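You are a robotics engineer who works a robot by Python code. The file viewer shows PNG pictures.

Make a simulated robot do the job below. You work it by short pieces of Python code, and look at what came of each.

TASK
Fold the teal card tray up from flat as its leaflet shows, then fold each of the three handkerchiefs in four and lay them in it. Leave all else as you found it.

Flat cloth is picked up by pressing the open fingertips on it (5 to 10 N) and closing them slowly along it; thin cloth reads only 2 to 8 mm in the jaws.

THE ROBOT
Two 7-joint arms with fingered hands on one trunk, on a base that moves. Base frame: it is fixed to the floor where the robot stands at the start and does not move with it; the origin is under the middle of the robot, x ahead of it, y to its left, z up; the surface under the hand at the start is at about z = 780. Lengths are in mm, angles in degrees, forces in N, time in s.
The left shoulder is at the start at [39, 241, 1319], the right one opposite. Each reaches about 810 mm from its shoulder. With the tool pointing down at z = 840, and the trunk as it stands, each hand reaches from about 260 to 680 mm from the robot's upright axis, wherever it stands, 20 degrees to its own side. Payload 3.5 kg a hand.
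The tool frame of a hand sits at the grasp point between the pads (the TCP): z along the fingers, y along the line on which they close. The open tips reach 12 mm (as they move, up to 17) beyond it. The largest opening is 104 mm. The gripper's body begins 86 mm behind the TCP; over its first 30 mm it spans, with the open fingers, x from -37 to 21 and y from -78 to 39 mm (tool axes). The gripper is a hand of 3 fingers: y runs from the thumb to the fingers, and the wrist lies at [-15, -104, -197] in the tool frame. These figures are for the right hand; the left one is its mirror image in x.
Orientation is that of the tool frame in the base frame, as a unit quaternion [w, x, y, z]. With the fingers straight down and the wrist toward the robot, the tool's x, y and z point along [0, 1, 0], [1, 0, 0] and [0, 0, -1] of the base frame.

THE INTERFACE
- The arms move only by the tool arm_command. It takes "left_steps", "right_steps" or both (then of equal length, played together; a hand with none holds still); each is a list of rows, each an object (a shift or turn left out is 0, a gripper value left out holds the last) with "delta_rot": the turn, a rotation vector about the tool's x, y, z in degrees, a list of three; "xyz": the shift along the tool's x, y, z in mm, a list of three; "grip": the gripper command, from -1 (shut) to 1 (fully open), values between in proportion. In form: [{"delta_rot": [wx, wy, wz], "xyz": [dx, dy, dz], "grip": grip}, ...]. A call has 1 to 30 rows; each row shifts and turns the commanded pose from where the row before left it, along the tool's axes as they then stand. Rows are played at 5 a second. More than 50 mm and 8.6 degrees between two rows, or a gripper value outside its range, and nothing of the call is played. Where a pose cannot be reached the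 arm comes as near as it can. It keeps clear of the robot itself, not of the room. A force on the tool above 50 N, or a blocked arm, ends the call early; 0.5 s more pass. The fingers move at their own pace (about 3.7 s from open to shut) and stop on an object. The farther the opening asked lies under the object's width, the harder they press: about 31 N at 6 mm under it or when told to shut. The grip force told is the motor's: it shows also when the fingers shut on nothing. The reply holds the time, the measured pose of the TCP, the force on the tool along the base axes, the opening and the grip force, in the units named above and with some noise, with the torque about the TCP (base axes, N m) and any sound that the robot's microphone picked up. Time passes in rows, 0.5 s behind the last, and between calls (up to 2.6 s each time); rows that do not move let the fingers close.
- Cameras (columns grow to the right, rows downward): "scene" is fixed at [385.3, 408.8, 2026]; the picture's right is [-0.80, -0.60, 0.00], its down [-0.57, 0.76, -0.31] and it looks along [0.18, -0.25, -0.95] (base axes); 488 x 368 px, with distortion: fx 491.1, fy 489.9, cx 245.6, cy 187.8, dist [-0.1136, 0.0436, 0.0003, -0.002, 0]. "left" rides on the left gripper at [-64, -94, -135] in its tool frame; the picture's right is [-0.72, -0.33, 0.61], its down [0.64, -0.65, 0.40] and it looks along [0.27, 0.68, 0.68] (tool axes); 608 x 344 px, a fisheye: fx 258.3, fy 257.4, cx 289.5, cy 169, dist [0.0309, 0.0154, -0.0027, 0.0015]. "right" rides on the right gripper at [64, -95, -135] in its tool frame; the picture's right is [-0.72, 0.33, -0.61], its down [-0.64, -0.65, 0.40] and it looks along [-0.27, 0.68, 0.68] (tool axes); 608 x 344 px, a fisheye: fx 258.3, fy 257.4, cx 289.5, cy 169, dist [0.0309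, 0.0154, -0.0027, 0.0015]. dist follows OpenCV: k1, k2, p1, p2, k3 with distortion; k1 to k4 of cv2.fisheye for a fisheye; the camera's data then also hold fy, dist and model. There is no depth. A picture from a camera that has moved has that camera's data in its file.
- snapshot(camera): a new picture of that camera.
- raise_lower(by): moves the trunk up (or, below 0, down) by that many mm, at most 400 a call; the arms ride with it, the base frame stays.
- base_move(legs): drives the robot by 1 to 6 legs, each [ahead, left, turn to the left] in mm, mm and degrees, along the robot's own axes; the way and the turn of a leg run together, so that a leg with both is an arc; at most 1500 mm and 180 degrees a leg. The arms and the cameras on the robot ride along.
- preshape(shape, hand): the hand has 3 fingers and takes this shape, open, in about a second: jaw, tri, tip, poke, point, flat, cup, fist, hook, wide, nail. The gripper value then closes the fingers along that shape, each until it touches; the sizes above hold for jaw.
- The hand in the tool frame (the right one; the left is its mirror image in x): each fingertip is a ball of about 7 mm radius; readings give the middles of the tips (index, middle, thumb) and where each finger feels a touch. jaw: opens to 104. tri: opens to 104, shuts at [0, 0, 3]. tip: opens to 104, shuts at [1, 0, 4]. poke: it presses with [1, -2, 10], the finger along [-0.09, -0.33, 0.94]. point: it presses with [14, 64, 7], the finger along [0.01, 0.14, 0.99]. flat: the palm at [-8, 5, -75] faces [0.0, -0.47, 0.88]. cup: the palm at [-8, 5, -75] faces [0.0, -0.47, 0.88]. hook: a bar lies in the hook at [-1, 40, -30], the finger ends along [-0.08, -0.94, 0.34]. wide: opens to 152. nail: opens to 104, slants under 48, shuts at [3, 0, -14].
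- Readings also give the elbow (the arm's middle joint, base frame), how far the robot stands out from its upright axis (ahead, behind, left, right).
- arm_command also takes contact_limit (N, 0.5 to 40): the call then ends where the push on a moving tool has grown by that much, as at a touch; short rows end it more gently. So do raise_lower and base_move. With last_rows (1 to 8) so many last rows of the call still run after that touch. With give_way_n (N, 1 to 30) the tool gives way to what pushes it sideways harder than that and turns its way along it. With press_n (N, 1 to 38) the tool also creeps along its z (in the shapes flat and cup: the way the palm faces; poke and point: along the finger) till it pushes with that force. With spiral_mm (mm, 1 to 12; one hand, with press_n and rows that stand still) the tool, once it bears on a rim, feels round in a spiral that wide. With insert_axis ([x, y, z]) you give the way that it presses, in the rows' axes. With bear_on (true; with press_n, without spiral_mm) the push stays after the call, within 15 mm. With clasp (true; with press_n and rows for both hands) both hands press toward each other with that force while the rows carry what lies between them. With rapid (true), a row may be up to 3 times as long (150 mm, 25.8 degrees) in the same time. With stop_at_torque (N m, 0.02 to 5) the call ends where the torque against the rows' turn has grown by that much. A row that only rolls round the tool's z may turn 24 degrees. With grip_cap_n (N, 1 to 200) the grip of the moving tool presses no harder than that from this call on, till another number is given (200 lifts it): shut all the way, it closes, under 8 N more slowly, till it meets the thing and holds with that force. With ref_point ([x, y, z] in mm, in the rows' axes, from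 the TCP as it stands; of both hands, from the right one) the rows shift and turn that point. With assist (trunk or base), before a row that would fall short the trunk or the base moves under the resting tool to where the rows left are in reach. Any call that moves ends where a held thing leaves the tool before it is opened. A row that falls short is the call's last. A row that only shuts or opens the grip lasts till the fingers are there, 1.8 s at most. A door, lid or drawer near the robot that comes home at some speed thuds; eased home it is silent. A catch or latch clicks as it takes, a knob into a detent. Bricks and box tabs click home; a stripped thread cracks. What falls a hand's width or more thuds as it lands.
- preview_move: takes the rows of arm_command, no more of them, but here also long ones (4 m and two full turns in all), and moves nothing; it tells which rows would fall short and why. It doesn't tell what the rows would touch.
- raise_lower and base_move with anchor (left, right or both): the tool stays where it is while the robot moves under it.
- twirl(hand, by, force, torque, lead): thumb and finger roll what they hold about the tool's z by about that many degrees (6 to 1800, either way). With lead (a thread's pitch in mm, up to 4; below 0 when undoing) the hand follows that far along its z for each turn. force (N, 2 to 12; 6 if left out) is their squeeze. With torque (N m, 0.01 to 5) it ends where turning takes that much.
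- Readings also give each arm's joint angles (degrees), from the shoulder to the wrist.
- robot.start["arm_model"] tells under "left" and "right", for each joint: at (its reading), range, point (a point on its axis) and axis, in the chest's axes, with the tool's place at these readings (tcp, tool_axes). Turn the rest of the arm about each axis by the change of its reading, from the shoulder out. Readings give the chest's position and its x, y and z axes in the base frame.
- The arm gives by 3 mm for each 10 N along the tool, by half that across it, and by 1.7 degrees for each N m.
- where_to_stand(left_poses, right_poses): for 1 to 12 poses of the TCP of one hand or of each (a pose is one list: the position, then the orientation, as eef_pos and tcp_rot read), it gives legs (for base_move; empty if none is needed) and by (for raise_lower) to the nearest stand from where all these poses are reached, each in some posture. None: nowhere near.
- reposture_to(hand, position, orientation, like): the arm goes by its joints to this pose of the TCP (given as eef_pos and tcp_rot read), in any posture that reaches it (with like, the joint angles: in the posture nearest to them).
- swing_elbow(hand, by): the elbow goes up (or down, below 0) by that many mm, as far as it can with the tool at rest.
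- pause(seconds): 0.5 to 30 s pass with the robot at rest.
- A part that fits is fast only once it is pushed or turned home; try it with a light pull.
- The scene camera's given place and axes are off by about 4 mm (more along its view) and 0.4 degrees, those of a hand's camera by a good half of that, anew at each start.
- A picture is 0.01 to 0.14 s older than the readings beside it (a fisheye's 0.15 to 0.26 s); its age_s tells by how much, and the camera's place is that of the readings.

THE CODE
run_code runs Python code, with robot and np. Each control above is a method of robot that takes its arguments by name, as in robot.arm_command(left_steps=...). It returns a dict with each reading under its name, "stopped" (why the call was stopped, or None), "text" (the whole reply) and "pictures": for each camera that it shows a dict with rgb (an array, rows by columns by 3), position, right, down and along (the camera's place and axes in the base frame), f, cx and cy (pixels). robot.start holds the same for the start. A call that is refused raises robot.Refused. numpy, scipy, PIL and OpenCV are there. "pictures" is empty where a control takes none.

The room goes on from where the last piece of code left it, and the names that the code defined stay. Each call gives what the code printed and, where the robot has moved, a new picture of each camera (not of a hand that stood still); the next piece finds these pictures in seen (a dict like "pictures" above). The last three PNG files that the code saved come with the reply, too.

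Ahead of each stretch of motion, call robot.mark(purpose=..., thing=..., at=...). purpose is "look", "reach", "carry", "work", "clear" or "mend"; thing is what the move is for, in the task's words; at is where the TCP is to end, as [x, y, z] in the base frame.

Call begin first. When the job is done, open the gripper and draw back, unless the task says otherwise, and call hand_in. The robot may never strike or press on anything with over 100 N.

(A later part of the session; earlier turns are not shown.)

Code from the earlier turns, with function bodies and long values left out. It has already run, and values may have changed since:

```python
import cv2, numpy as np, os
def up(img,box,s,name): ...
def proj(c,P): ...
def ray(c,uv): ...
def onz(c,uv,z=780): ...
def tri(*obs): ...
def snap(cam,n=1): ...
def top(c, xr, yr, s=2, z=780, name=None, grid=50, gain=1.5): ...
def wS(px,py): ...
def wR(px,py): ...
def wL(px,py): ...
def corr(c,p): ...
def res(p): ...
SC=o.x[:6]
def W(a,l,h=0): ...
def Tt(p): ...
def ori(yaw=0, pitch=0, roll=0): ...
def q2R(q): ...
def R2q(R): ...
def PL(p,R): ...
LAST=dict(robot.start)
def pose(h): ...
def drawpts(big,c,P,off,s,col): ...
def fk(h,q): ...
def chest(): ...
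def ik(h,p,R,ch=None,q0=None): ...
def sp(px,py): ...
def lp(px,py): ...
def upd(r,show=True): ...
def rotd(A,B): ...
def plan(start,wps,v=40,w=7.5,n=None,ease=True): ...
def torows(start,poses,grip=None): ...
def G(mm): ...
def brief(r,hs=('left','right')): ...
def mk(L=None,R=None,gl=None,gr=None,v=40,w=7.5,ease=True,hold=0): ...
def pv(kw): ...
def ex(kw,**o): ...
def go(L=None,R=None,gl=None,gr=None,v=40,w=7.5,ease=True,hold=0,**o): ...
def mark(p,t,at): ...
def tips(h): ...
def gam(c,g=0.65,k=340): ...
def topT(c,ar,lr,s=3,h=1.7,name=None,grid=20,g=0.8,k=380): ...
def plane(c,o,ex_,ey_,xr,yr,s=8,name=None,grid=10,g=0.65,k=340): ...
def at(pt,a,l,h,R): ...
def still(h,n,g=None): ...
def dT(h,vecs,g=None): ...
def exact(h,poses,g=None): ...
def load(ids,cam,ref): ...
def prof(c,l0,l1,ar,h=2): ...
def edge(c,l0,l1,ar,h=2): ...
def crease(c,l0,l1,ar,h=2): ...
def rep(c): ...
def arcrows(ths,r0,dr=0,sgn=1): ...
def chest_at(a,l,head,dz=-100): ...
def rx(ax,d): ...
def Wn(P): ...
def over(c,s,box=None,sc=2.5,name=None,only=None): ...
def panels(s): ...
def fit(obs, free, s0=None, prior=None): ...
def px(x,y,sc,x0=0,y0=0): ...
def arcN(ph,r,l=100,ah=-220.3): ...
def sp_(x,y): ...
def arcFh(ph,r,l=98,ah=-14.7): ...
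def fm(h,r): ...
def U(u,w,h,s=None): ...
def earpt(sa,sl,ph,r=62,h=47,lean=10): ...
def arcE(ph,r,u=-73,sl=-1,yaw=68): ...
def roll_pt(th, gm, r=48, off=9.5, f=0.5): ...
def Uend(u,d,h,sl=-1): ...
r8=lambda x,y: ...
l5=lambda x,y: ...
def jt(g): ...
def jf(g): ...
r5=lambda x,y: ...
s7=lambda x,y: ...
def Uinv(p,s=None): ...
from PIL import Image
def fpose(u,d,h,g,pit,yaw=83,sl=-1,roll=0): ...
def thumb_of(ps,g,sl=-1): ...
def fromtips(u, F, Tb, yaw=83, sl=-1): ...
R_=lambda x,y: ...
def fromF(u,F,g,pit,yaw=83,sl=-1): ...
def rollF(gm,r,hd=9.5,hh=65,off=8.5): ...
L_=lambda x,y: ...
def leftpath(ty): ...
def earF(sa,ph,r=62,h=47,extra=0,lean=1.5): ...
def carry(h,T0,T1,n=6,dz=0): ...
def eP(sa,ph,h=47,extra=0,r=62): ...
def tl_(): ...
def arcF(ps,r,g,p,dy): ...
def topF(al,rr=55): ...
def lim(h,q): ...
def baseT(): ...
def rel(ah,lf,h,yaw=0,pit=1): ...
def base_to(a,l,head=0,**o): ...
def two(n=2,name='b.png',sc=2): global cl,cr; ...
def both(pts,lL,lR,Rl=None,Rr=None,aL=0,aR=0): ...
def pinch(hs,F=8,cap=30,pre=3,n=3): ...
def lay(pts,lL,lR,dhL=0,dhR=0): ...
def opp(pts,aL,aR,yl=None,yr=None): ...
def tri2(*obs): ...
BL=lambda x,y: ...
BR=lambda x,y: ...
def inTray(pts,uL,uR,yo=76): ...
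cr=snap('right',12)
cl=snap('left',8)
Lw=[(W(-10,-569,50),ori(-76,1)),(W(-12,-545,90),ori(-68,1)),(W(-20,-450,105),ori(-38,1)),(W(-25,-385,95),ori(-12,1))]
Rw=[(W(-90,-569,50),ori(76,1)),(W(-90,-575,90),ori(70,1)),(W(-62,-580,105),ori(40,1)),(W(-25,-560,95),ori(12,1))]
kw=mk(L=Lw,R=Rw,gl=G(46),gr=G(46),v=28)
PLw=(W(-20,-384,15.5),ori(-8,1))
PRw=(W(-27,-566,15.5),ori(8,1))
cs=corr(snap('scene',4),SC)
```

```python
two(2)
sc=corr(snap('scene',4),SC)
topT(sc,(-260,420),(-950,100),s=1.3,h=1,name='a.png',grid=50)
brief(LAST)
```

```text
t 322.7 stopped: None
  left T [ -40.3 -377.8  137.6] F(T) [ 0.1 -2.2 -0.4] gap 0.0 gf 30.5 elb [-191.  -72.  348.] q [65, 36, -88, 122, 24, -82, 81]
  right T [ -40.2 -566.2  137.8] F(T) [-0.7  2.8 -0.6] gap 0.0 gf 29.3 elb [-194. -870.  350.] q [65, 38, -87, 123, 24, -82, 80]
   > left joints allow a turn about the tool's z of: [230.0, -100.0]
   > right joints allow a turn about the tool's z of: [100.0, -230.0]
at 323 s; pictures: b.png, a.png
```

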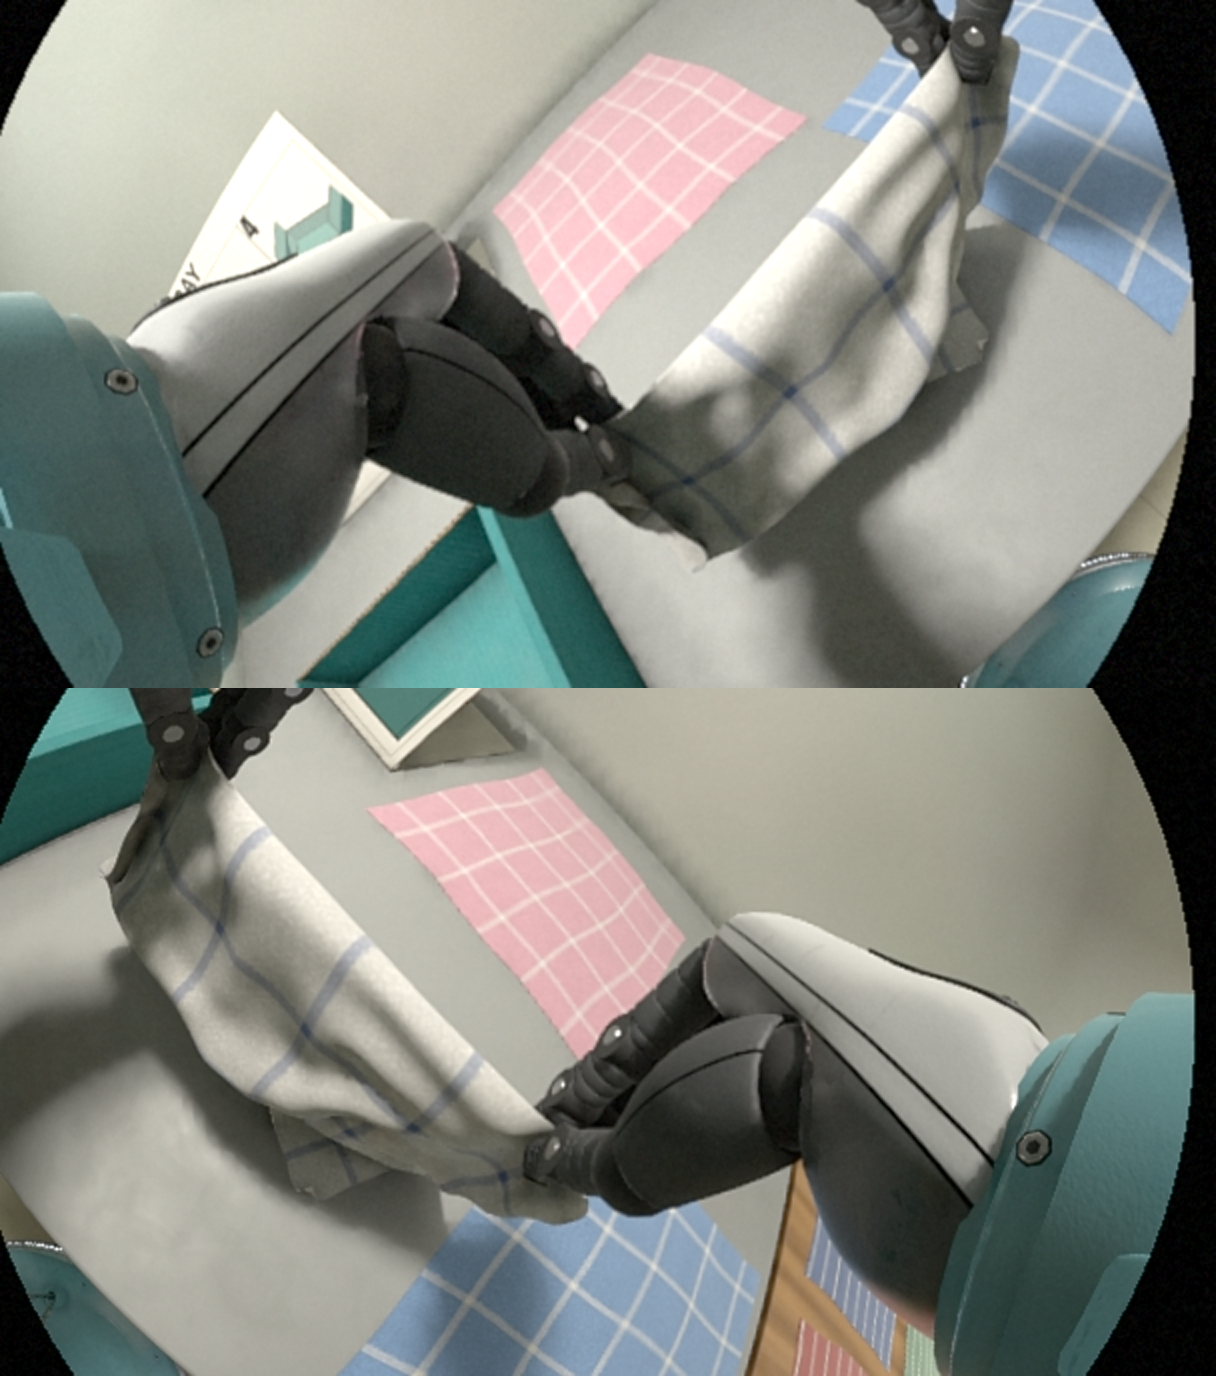

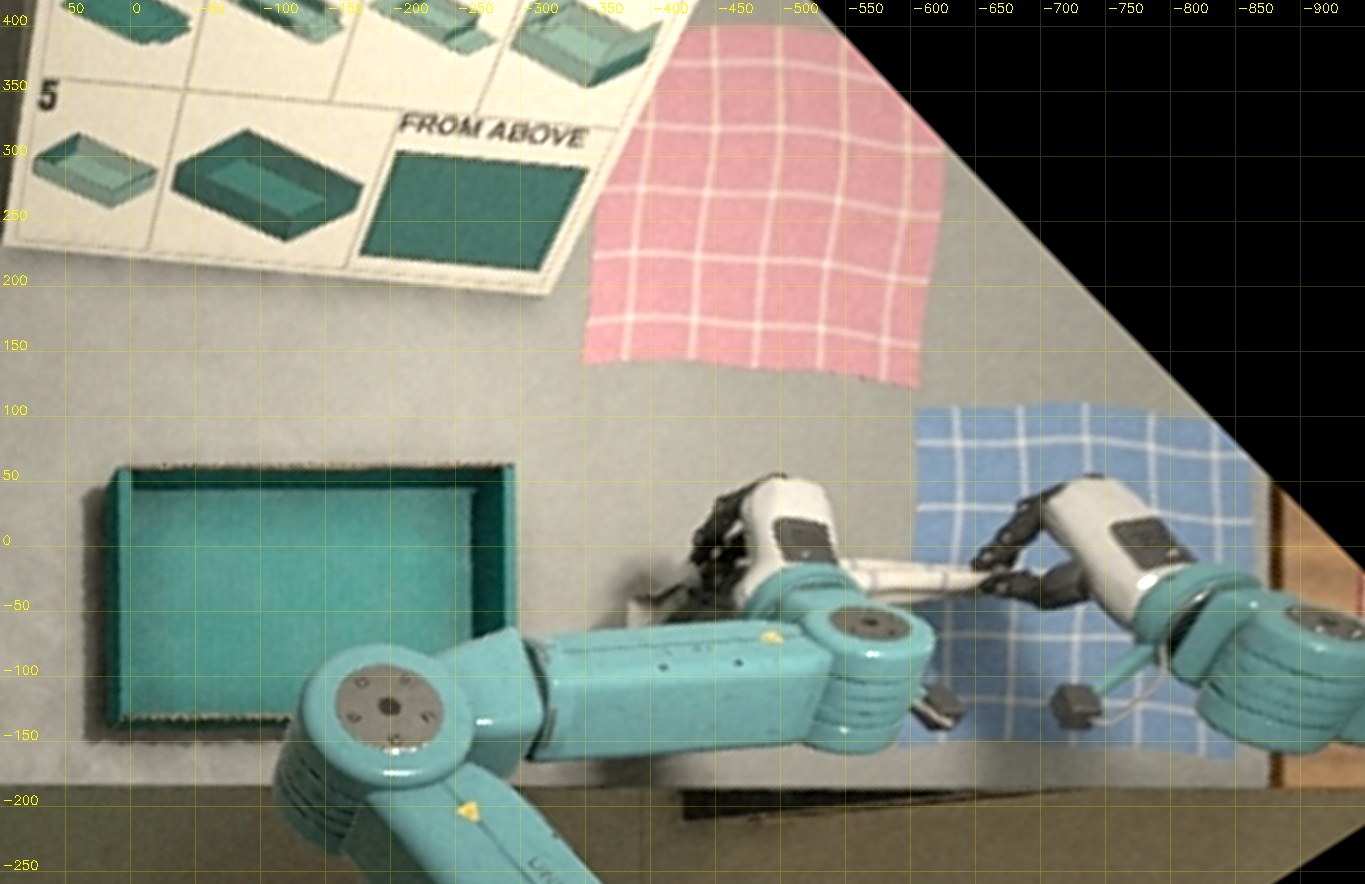

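```python
kw=mk(L=[(W(-40,-380,280),ori(-8,1))],R=[(W(-40,-564,280),ori(8,1))],v=28)
pv(kw)
mark('mend','white handkerchief',W(-40,-380,280))
ex(kw)
two(2)
```

```text
preview 7 rows: every row is in reach
left fingertips at the last pose, as now bent (base frame): [[552.0, -210.0, 1056.0], [553.0, -193.0, 1056.0], [541.0, -201.0, 1057.0]]
right fingertips at the last pose, as now bent (base frame): [[530.0, -381.0, 1057.0], [532.0, -397.0, 1056.0], [520.0, -387.0, 1056.0]]
t 324.9 stopped: None
  left T [ -40.1 -379.7  280. ] F(T) [ 0.2 -0.9  0. ] gap 0.0 gf 30.1 elb [-160.  -77.  420.] q [81, 35, -76, 130, 47, -96, 78]
  right T [ -40.  -564.8  279.5] F(T) [-0.5  0.3 -0.5] gap 0.0 gf 29.6 elb [-165. -868.  422.] q [81, 37, -76, 130, 47, -95, 78]
   > left joints allow a turn about the tool's z of: [240.0, -130.0]
   > right joints allow a turn about the tool's z of: [130.0, -240.0]
at 325 s; pictures: scene, right, left, b.png
```

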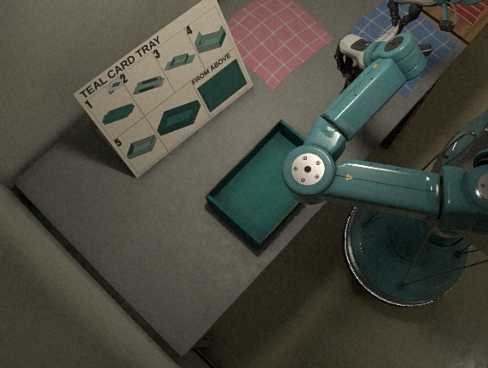

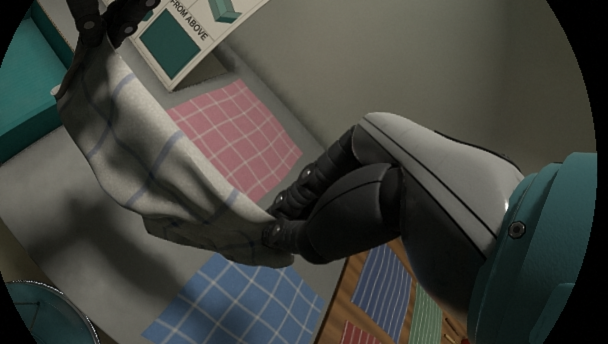

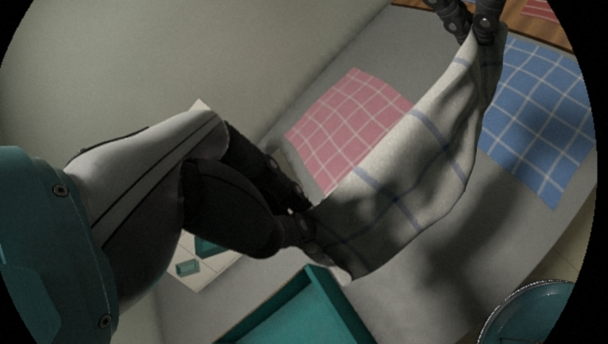

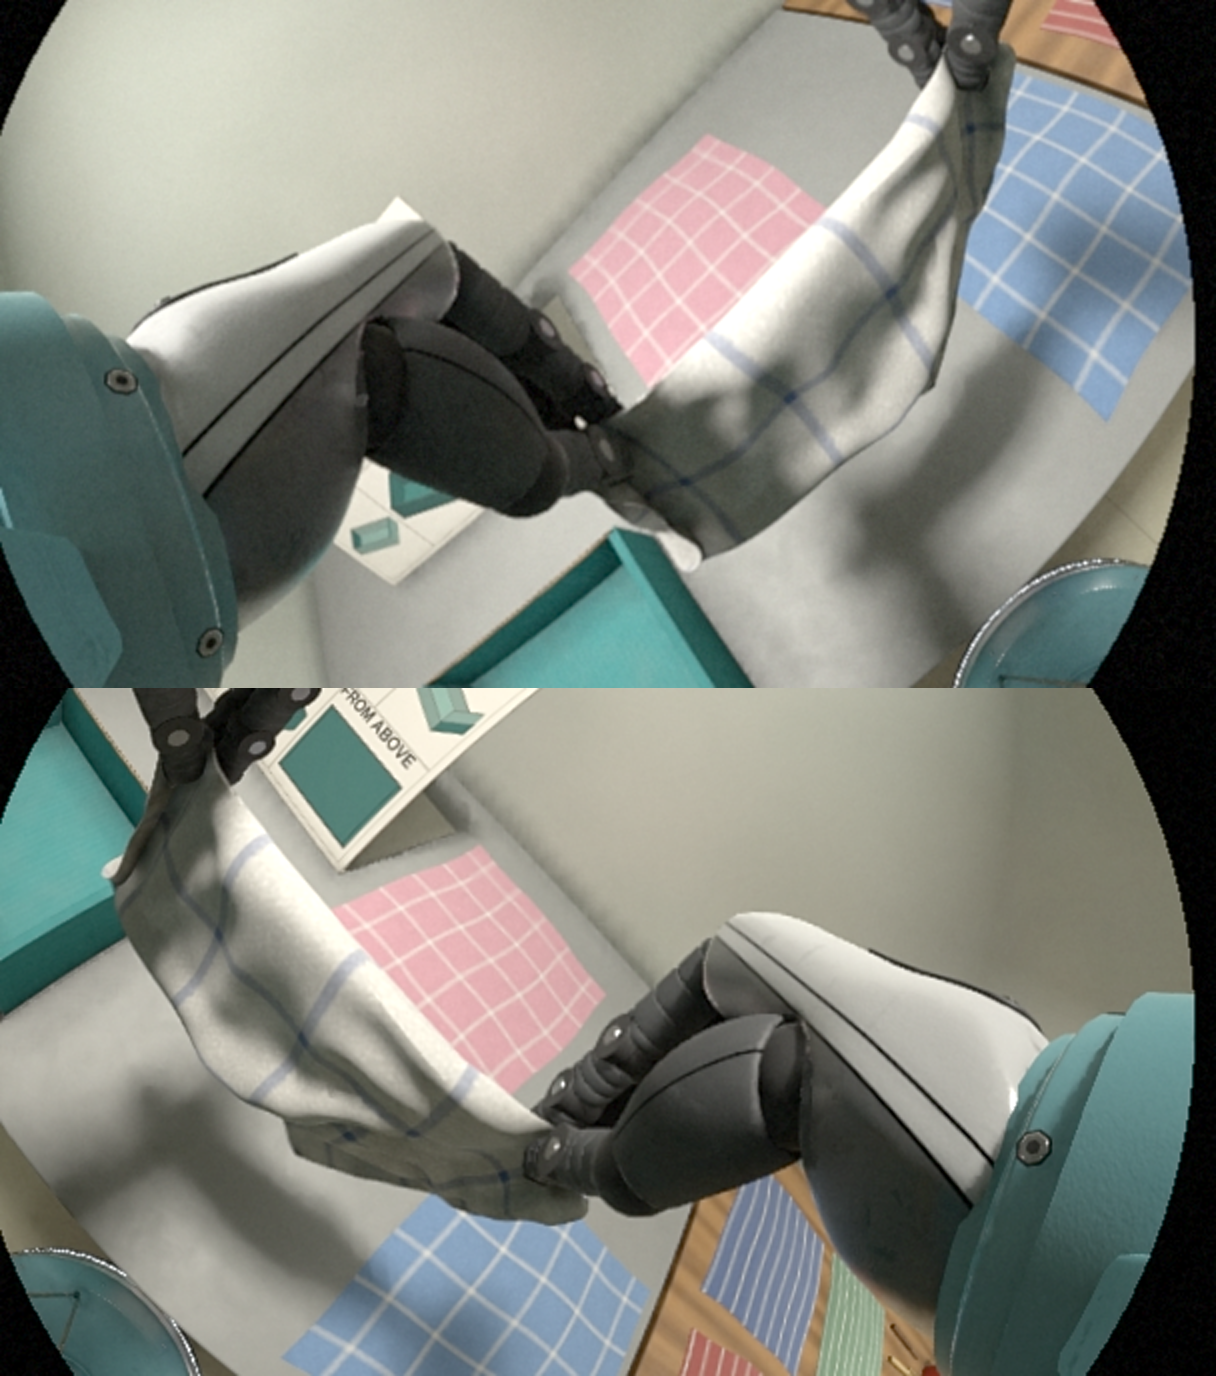

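```python
print('Bp',tri2(BL(932,388),BR(297,1153)))
print('leftbot',tri2(BL(697,566),BR(110,870)))
print('x1',tri2(BL(684,482),BR(165,818)))
print('x2',tri2(BL(790,397),BR(220,935)))
print('x3',tri2(BL(890,293),BR(303,1037)))
print('x4',tri2(BL(950,188),BR(413,1133)))
print('x5',tri2(BL(970,128),BR(504,1177)))
print(baseT())
pts=[(20,235,3),(45,190,3),(20,140,5),(-30,95,10),(-80,52,18),(-118,24,25)]
kw=mk(L=[(W(a,-362,h),ori(-8,p)) for a,h,p in pts],R=[(W(a,-547,h),ori(8,p)) for a,h,p in pts],v=22)
pv(kw)
```

```text
Bp (array([ -57.5, -503.8,   98.9]), [0.5, 0.5])
leftbot (array([ -75. , -361.4,  214.3]), [0.3, 0.3])
x1 (array([ -68.1, -392.4,  268.1]), [1.5, 1.5])
x2 (array([ -68.6, -435.7,  253.4]), [1.1, 1.1])
x3 (array([ -71.8, -483.6,  257.5]), [0.9, 0.9])
x4 (array([ -64.1, -531.5,  254.4]), [2.4, 2.4])
x5 (array([ -46.5, -570.8,  242.2]), [1.1, 1.1])
(np.float64(-468.0587646428712), np.float64(-467.05314776906187), np.float64(-0.07000000000000028))
preview 18 rows: every row is in reach
left fingertips at the last pose, as now bent (base frame): [[478.0, -184.0, 801.0], [479.0, -166.0, 800.0], [467.0, -175.0, 797.0]]
right fingertips at the last pose, as now bent (base frame): [[457.0, -354.0, 801.0], [458.0, -370.0, 801.0], [448.0, -361.0, 796.0]]
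at 326 s; pictures: scene
```

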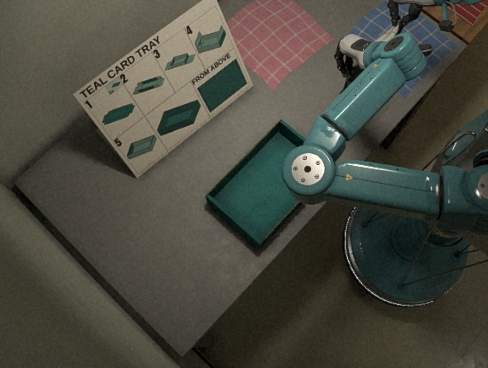

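```python
brief(upd(robot.pause(seconds=0.5),False)) if False else None
print(Tt(pose('left')[0]).round(1),Tt(pose('right')[0]).round(1))
pts=[(50,245,4),(88,190,5),(55,145,5),(-10,98,8),(-72,54,17),(-118,24,25)]
kw=mk(L=[(W(a,-362,h),ori(-8,p)) for a,h,p in pts],R=[(W(a,-547,h),ori(8,p)) for a,h,p in pts],v=22)
r=pv(kw)
if 'every row is in reach' in r['text']:
    mark('mend','white handkerchief',W(-118,-362,24))
    ex(kw)
    two(2)
    sc=corr(snap('scene',4),SC)
    topT(sc,(-220,160),(-680,-230),s=2.5,h=3,name='a.png',grid=20)
```

```text
[ -40.1 -379.7  280. ] [ -40.  -564.8  279.5]
preview 21 rows: every row is in reach
left fingertips at the last pose, as now bent (base frame): [[478.0, -184.0, 801.0], [479.0, -167.0, 800.0], [467.0, -175.0, 797.0]]
right fingertips at the last pose, as now bent (base frame): [[457.0, -354.0, 801.0], [458.0, -370.0, 801.0], [448.0, -360.0, 796.0]]
t 330.2 stopped: None
  left T [-117.9 -361.7   23.5] F(T) [ 0.5 -0.7  0.8] gap 0.0 gf 29.8 elb [-294.  -60.  257.] q [35, 39, -100, 116, -40, -78, 101]
  right T [-117.4 -546.4   23.7] F(T) [-0.4  1.9 -0.4] gap 0.0 gf 30.2 elb [-275. -850.  250.] q [39, 33, -104, 114, -38, -82, 102]
   > left joints allow a turn about the tool's z of: [110.0, -110.0]
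   > right joints allow a turn about the tool's z of: [100.0, -110.0]
at 330 s; pictures: scene, right, left, b.png, a.png
```

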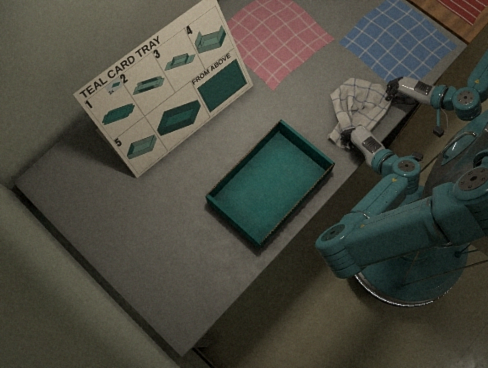

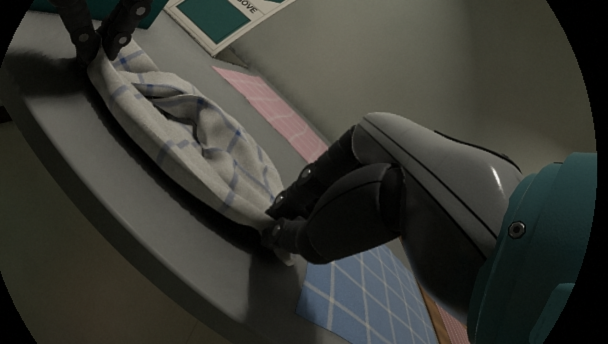

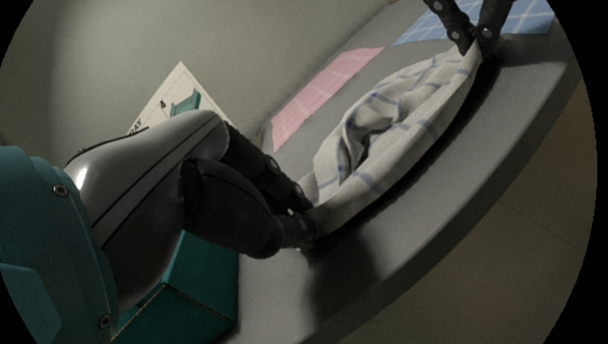

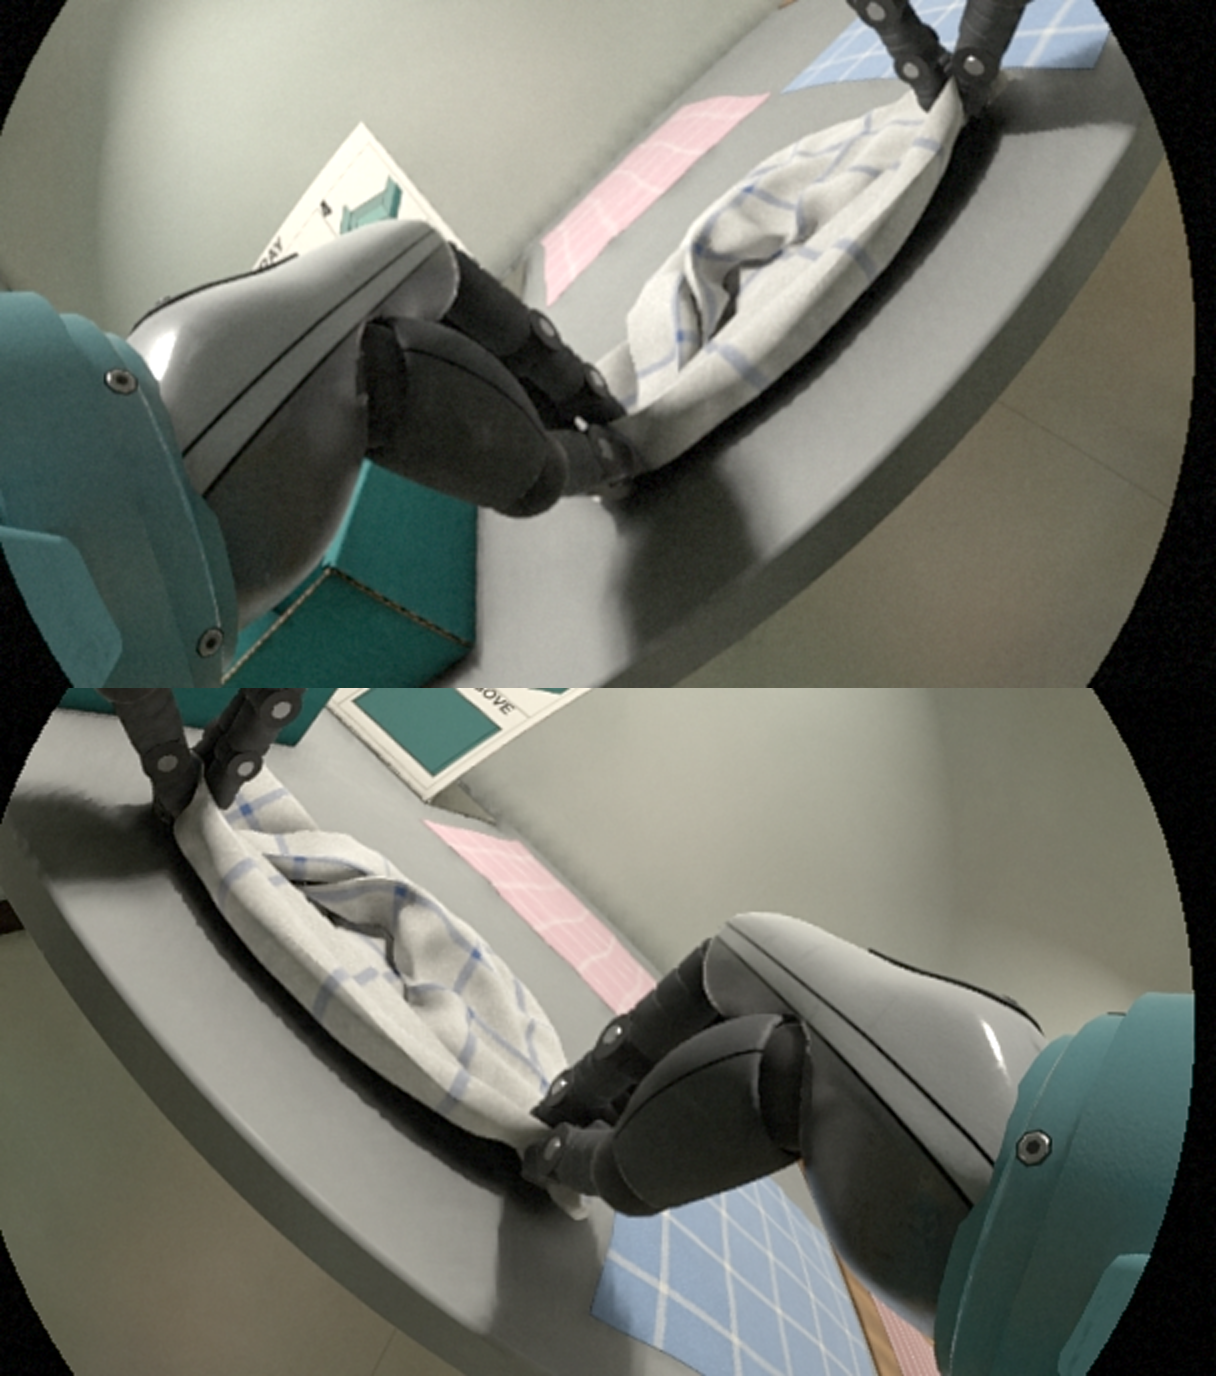

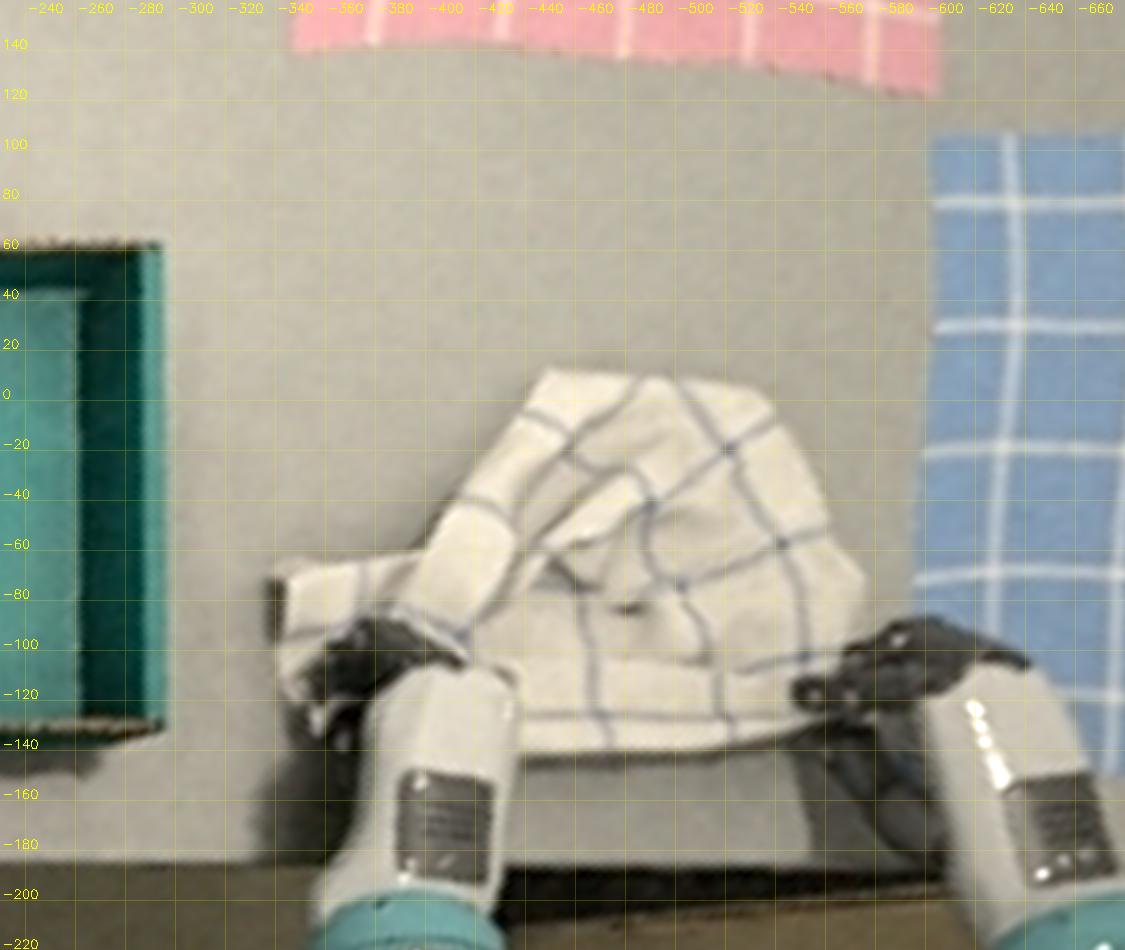

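```python
print(Tt(pose('left')[0]).round(1),Tt(pose('right')[0]).round(1))
sc=corr(snap('scene',12),SC)
topT(sc,(-170,50),(-610,-310),s=4,h=8,name='a.png',grid=20,g=1.3,k=620)
cl=snap('left',6);cr=snap('right',6)
A=cv2.resize(gam(cl,1.0,480)[20:260,270:520],None,fx=3.6,fy=3.6,interpolation=cv2.INTER_CUBIC)
B=cv2.resize(gam(cr,1.0,480)[20:260,70:320],None,fx=3.6,fy=3.6,interpolation=cv2.INTER_CUBIC)
Image.fromarray(np.hstack([A,B])).save('b.png')
```

```text
[-117.9 -361.7   23.5] [-117.4 -546.4   23.7]
at 330 s; pictures: a.png, b.png
```

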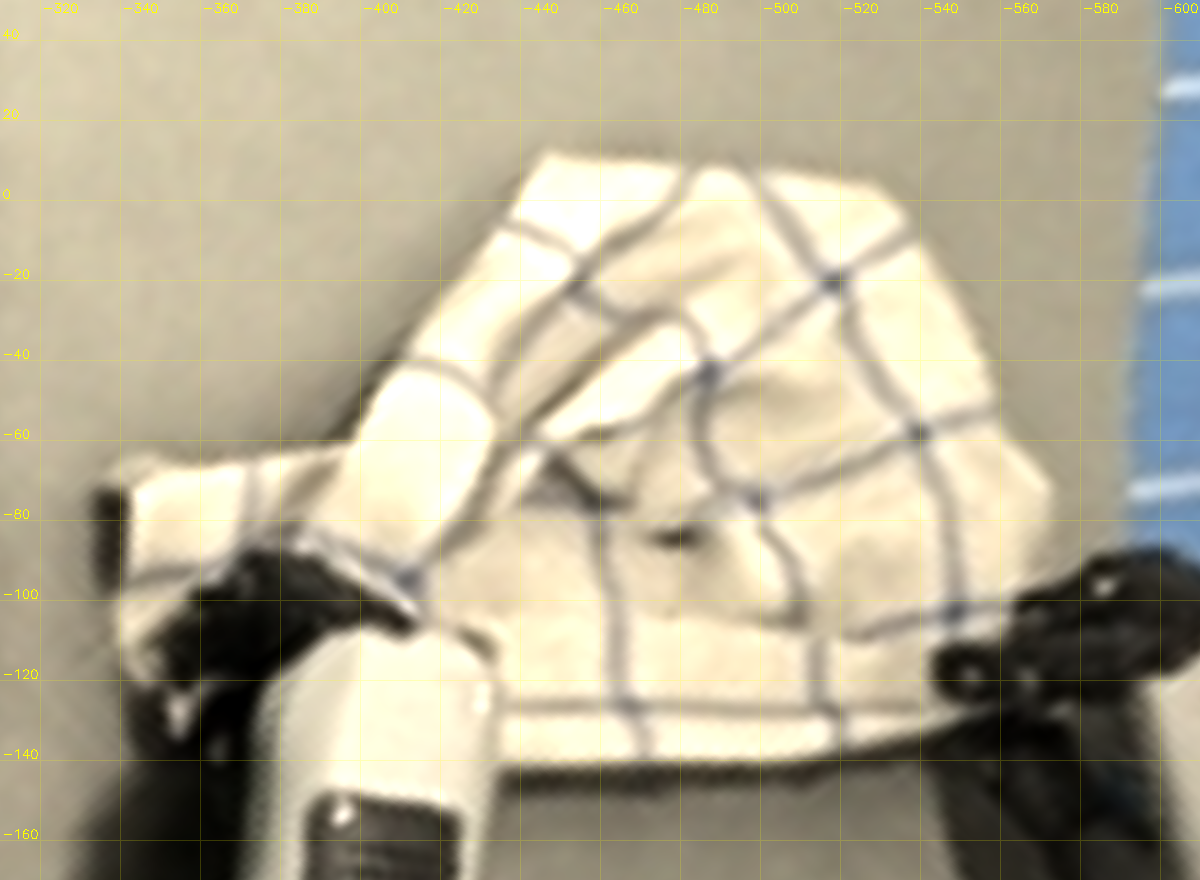

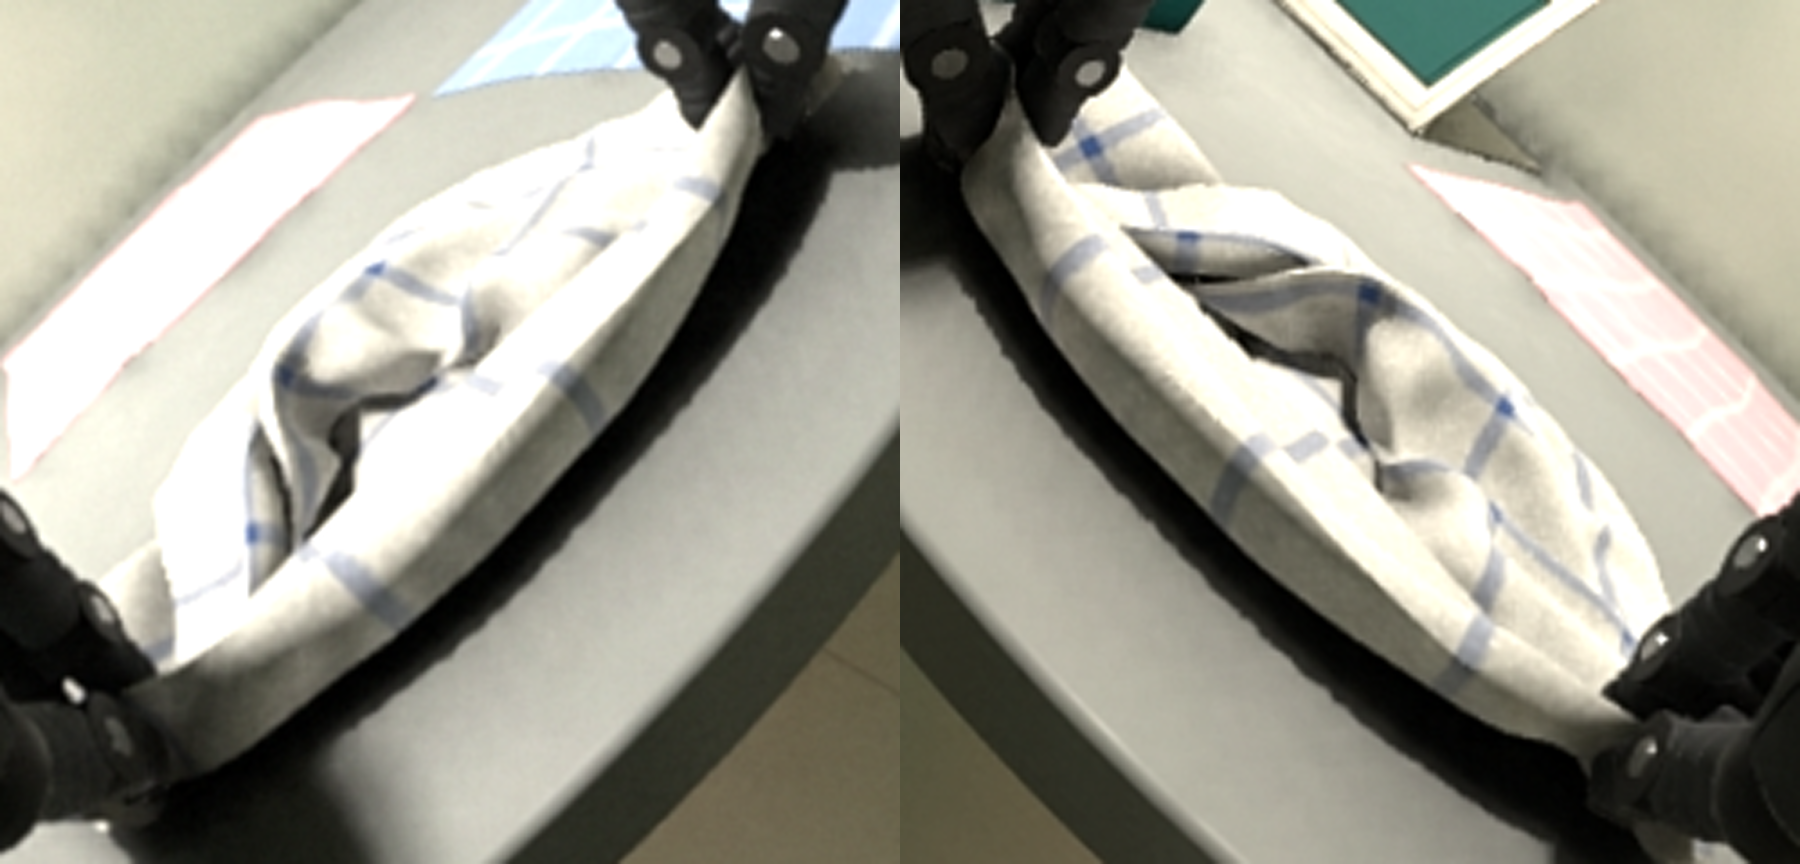

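```python
mark('clear','white handkerchief',W(-150,-362,75))
r=ex({h+'_steps':[dict(xyz=[0,0,0],grip=G(34))] for h in('left','right')})
r=go(L=[(W(-140,-360,34),ori(-8,22)),(W(-150,-358,80),ori(-8,12))],R=[(W(-140,-549,34),ori(8,22)),(W(-150,-552,80),ori(8,12))],gl=G(44),gr=G(44),v=18)
two(2)
sc=corr(snap('scene',8),SC)
topT(sc,(-210,50),(-610,-310),s=4,h=8,name='a.png',grid=20,g=1.3,k=620)
```

```text
t 331.3 stopped: None
  left T [-117.5 -361.6   23.5] F(T) [ 0.4 -0.7  0.8] gap 32.8 gf 0.0 elb [-294.  -60.  258.] q [35, 39, -100, 116, -40, -78, 101]
  right T [-117.2 -546.5   23.7] F(T) [-0.5  1.8 -0.5] gap 34.5 gf 0.1 elb [-275. -850.  250.] q [39, 33, -104, 114, -37, -82, 102]
   > left_mean force: [0.41, -0.84, 0.86]
   > right_mean force: [-0.28, 1.77, -0.41]
   > left joints allow a turn about the tool's z of: [110.0, -110.0]
   > right joints allow a turn about the tool's z of: [100.0, -110.0]
t 333.5 stopped: None
  left T [-150.7 -358.3   79.9] F(T) [ 0.  -0.4  0.2] gap 41.5 gf 0.0 elb [-282.  -45.  279.] q [40, 43, -96, 135, -18, -87, 88]
  right T [-149.4 -551.6   79.6] F(T) [-0.7  1.4 -0.5] gap 42.4 gf 0.1 elb [-261. -864.  270.] q [43, 36, -98, 132, -17, -91, 89]
   > left joints allow a turn about the tool's z of: [100.0, -20.0]
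   > right joints allow a turn about the tool's z of: [0.0, -100.0]
at 334 s; pictures: scene, right, left, b.png, a.png
```

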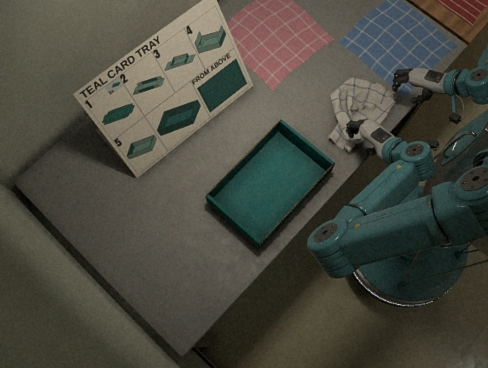

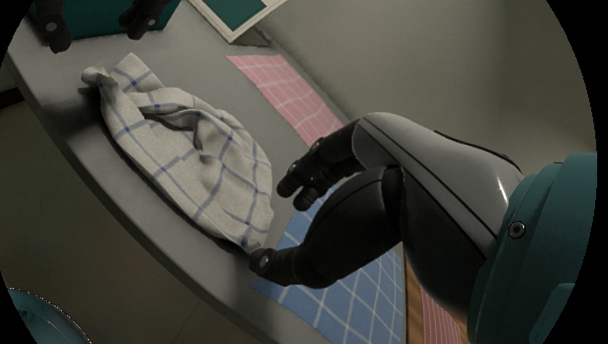

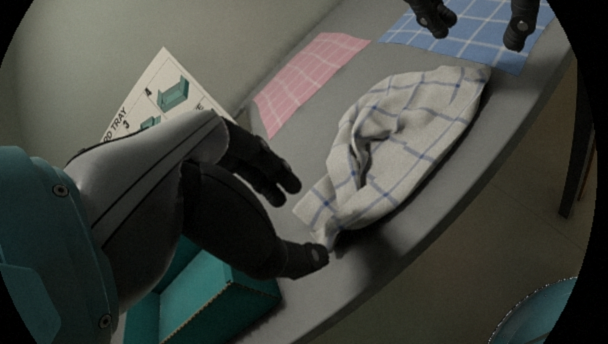

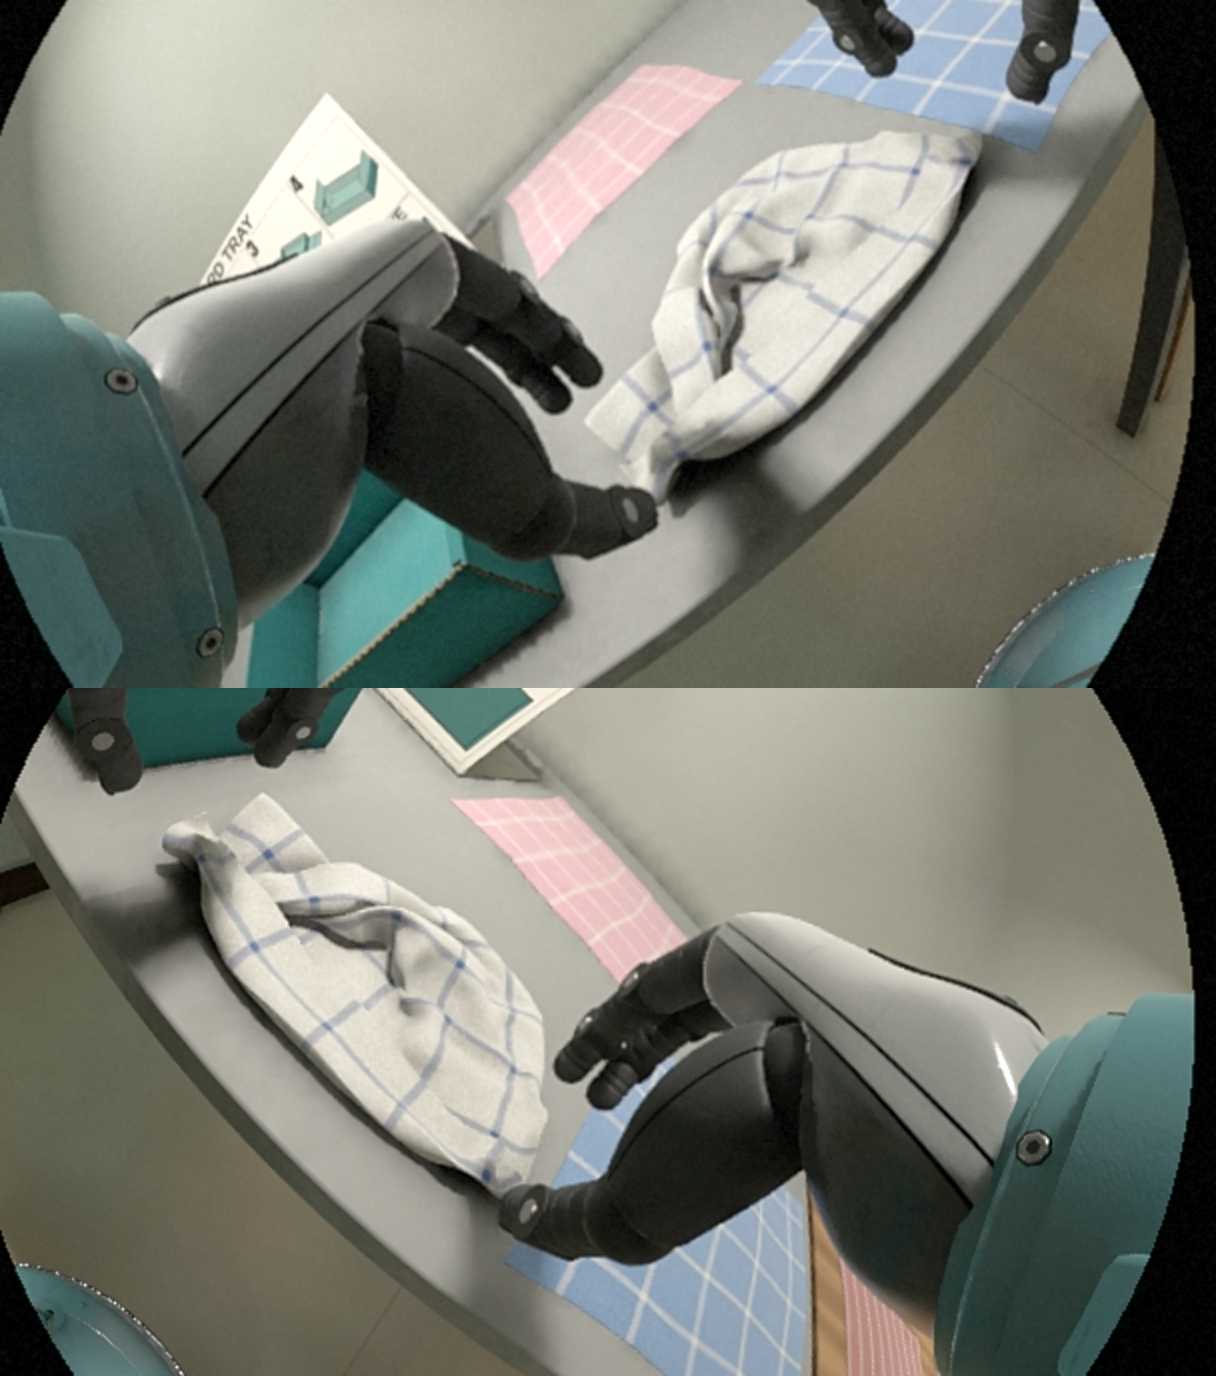

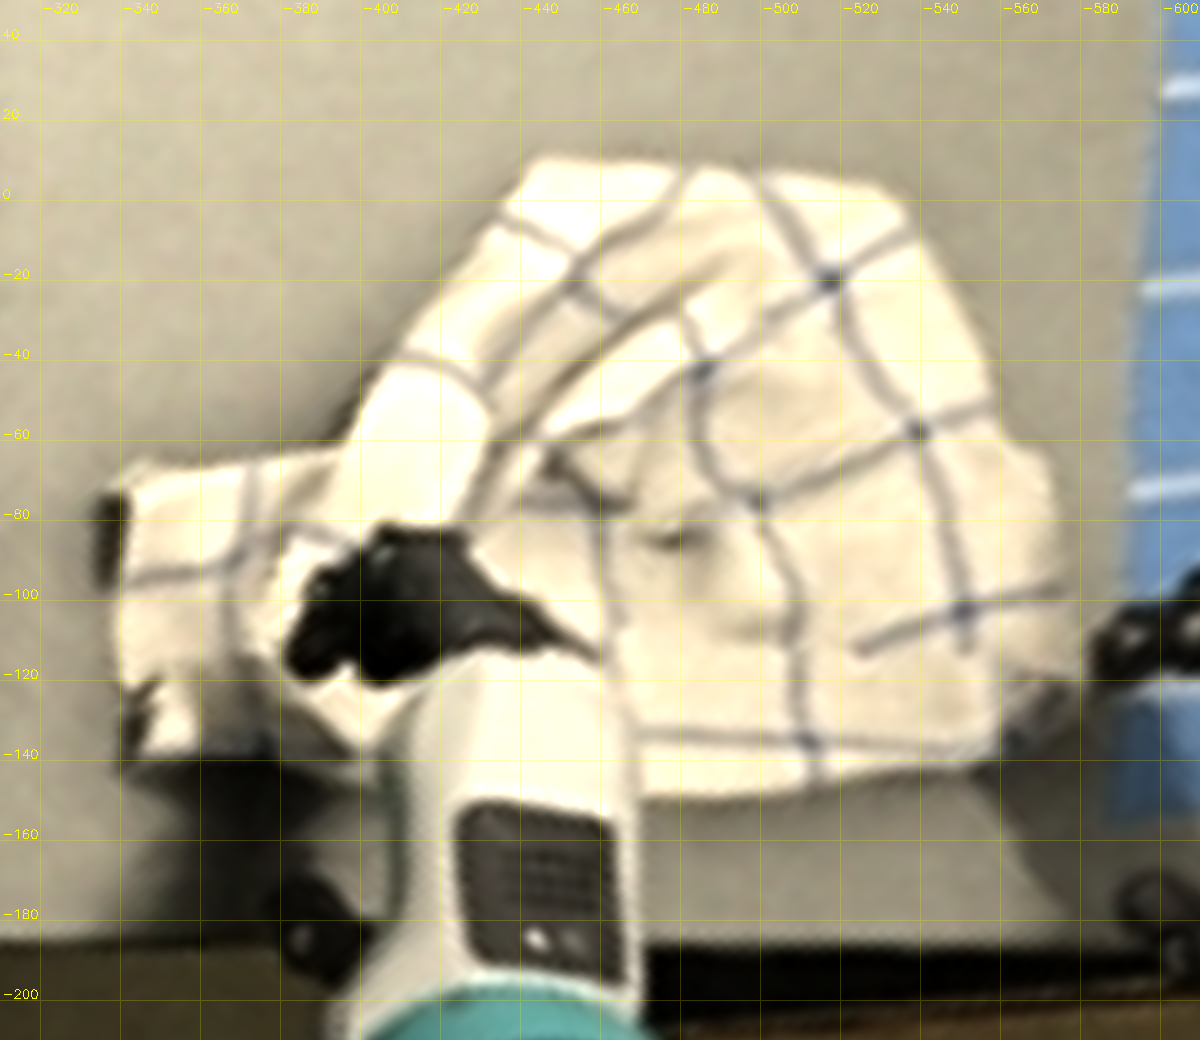

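```python
cl=snap('left',8);cr=snap('right',8)
A=cv2.resize(gam(cl,0.9,400)[160:270,280:390],None,fx=8,fy=8,interpolation=cv2.INTER_CUBIC)
B=cv2.resize(gam(cr,0.9,400)[40:150,65:175],None,fx=8,fy=8,interpolation=cv2.INTER_CUBIC)
Image.fromarray(np.hstack([A,B])).save('b.png')
A=topT(cl,(-180,40),(-600,-320),s=3.2,h=6,grid=20,g=0.9,k=400);B=topT(cr,(-180,40),(-600,-320),s=3.2,h=6,grid=20,g=0.9,k=400)
Image.fromarray(np.hstack([A,B])).save('a.png')
```

```text
at 334 s; pictures: b.png, a.png
```

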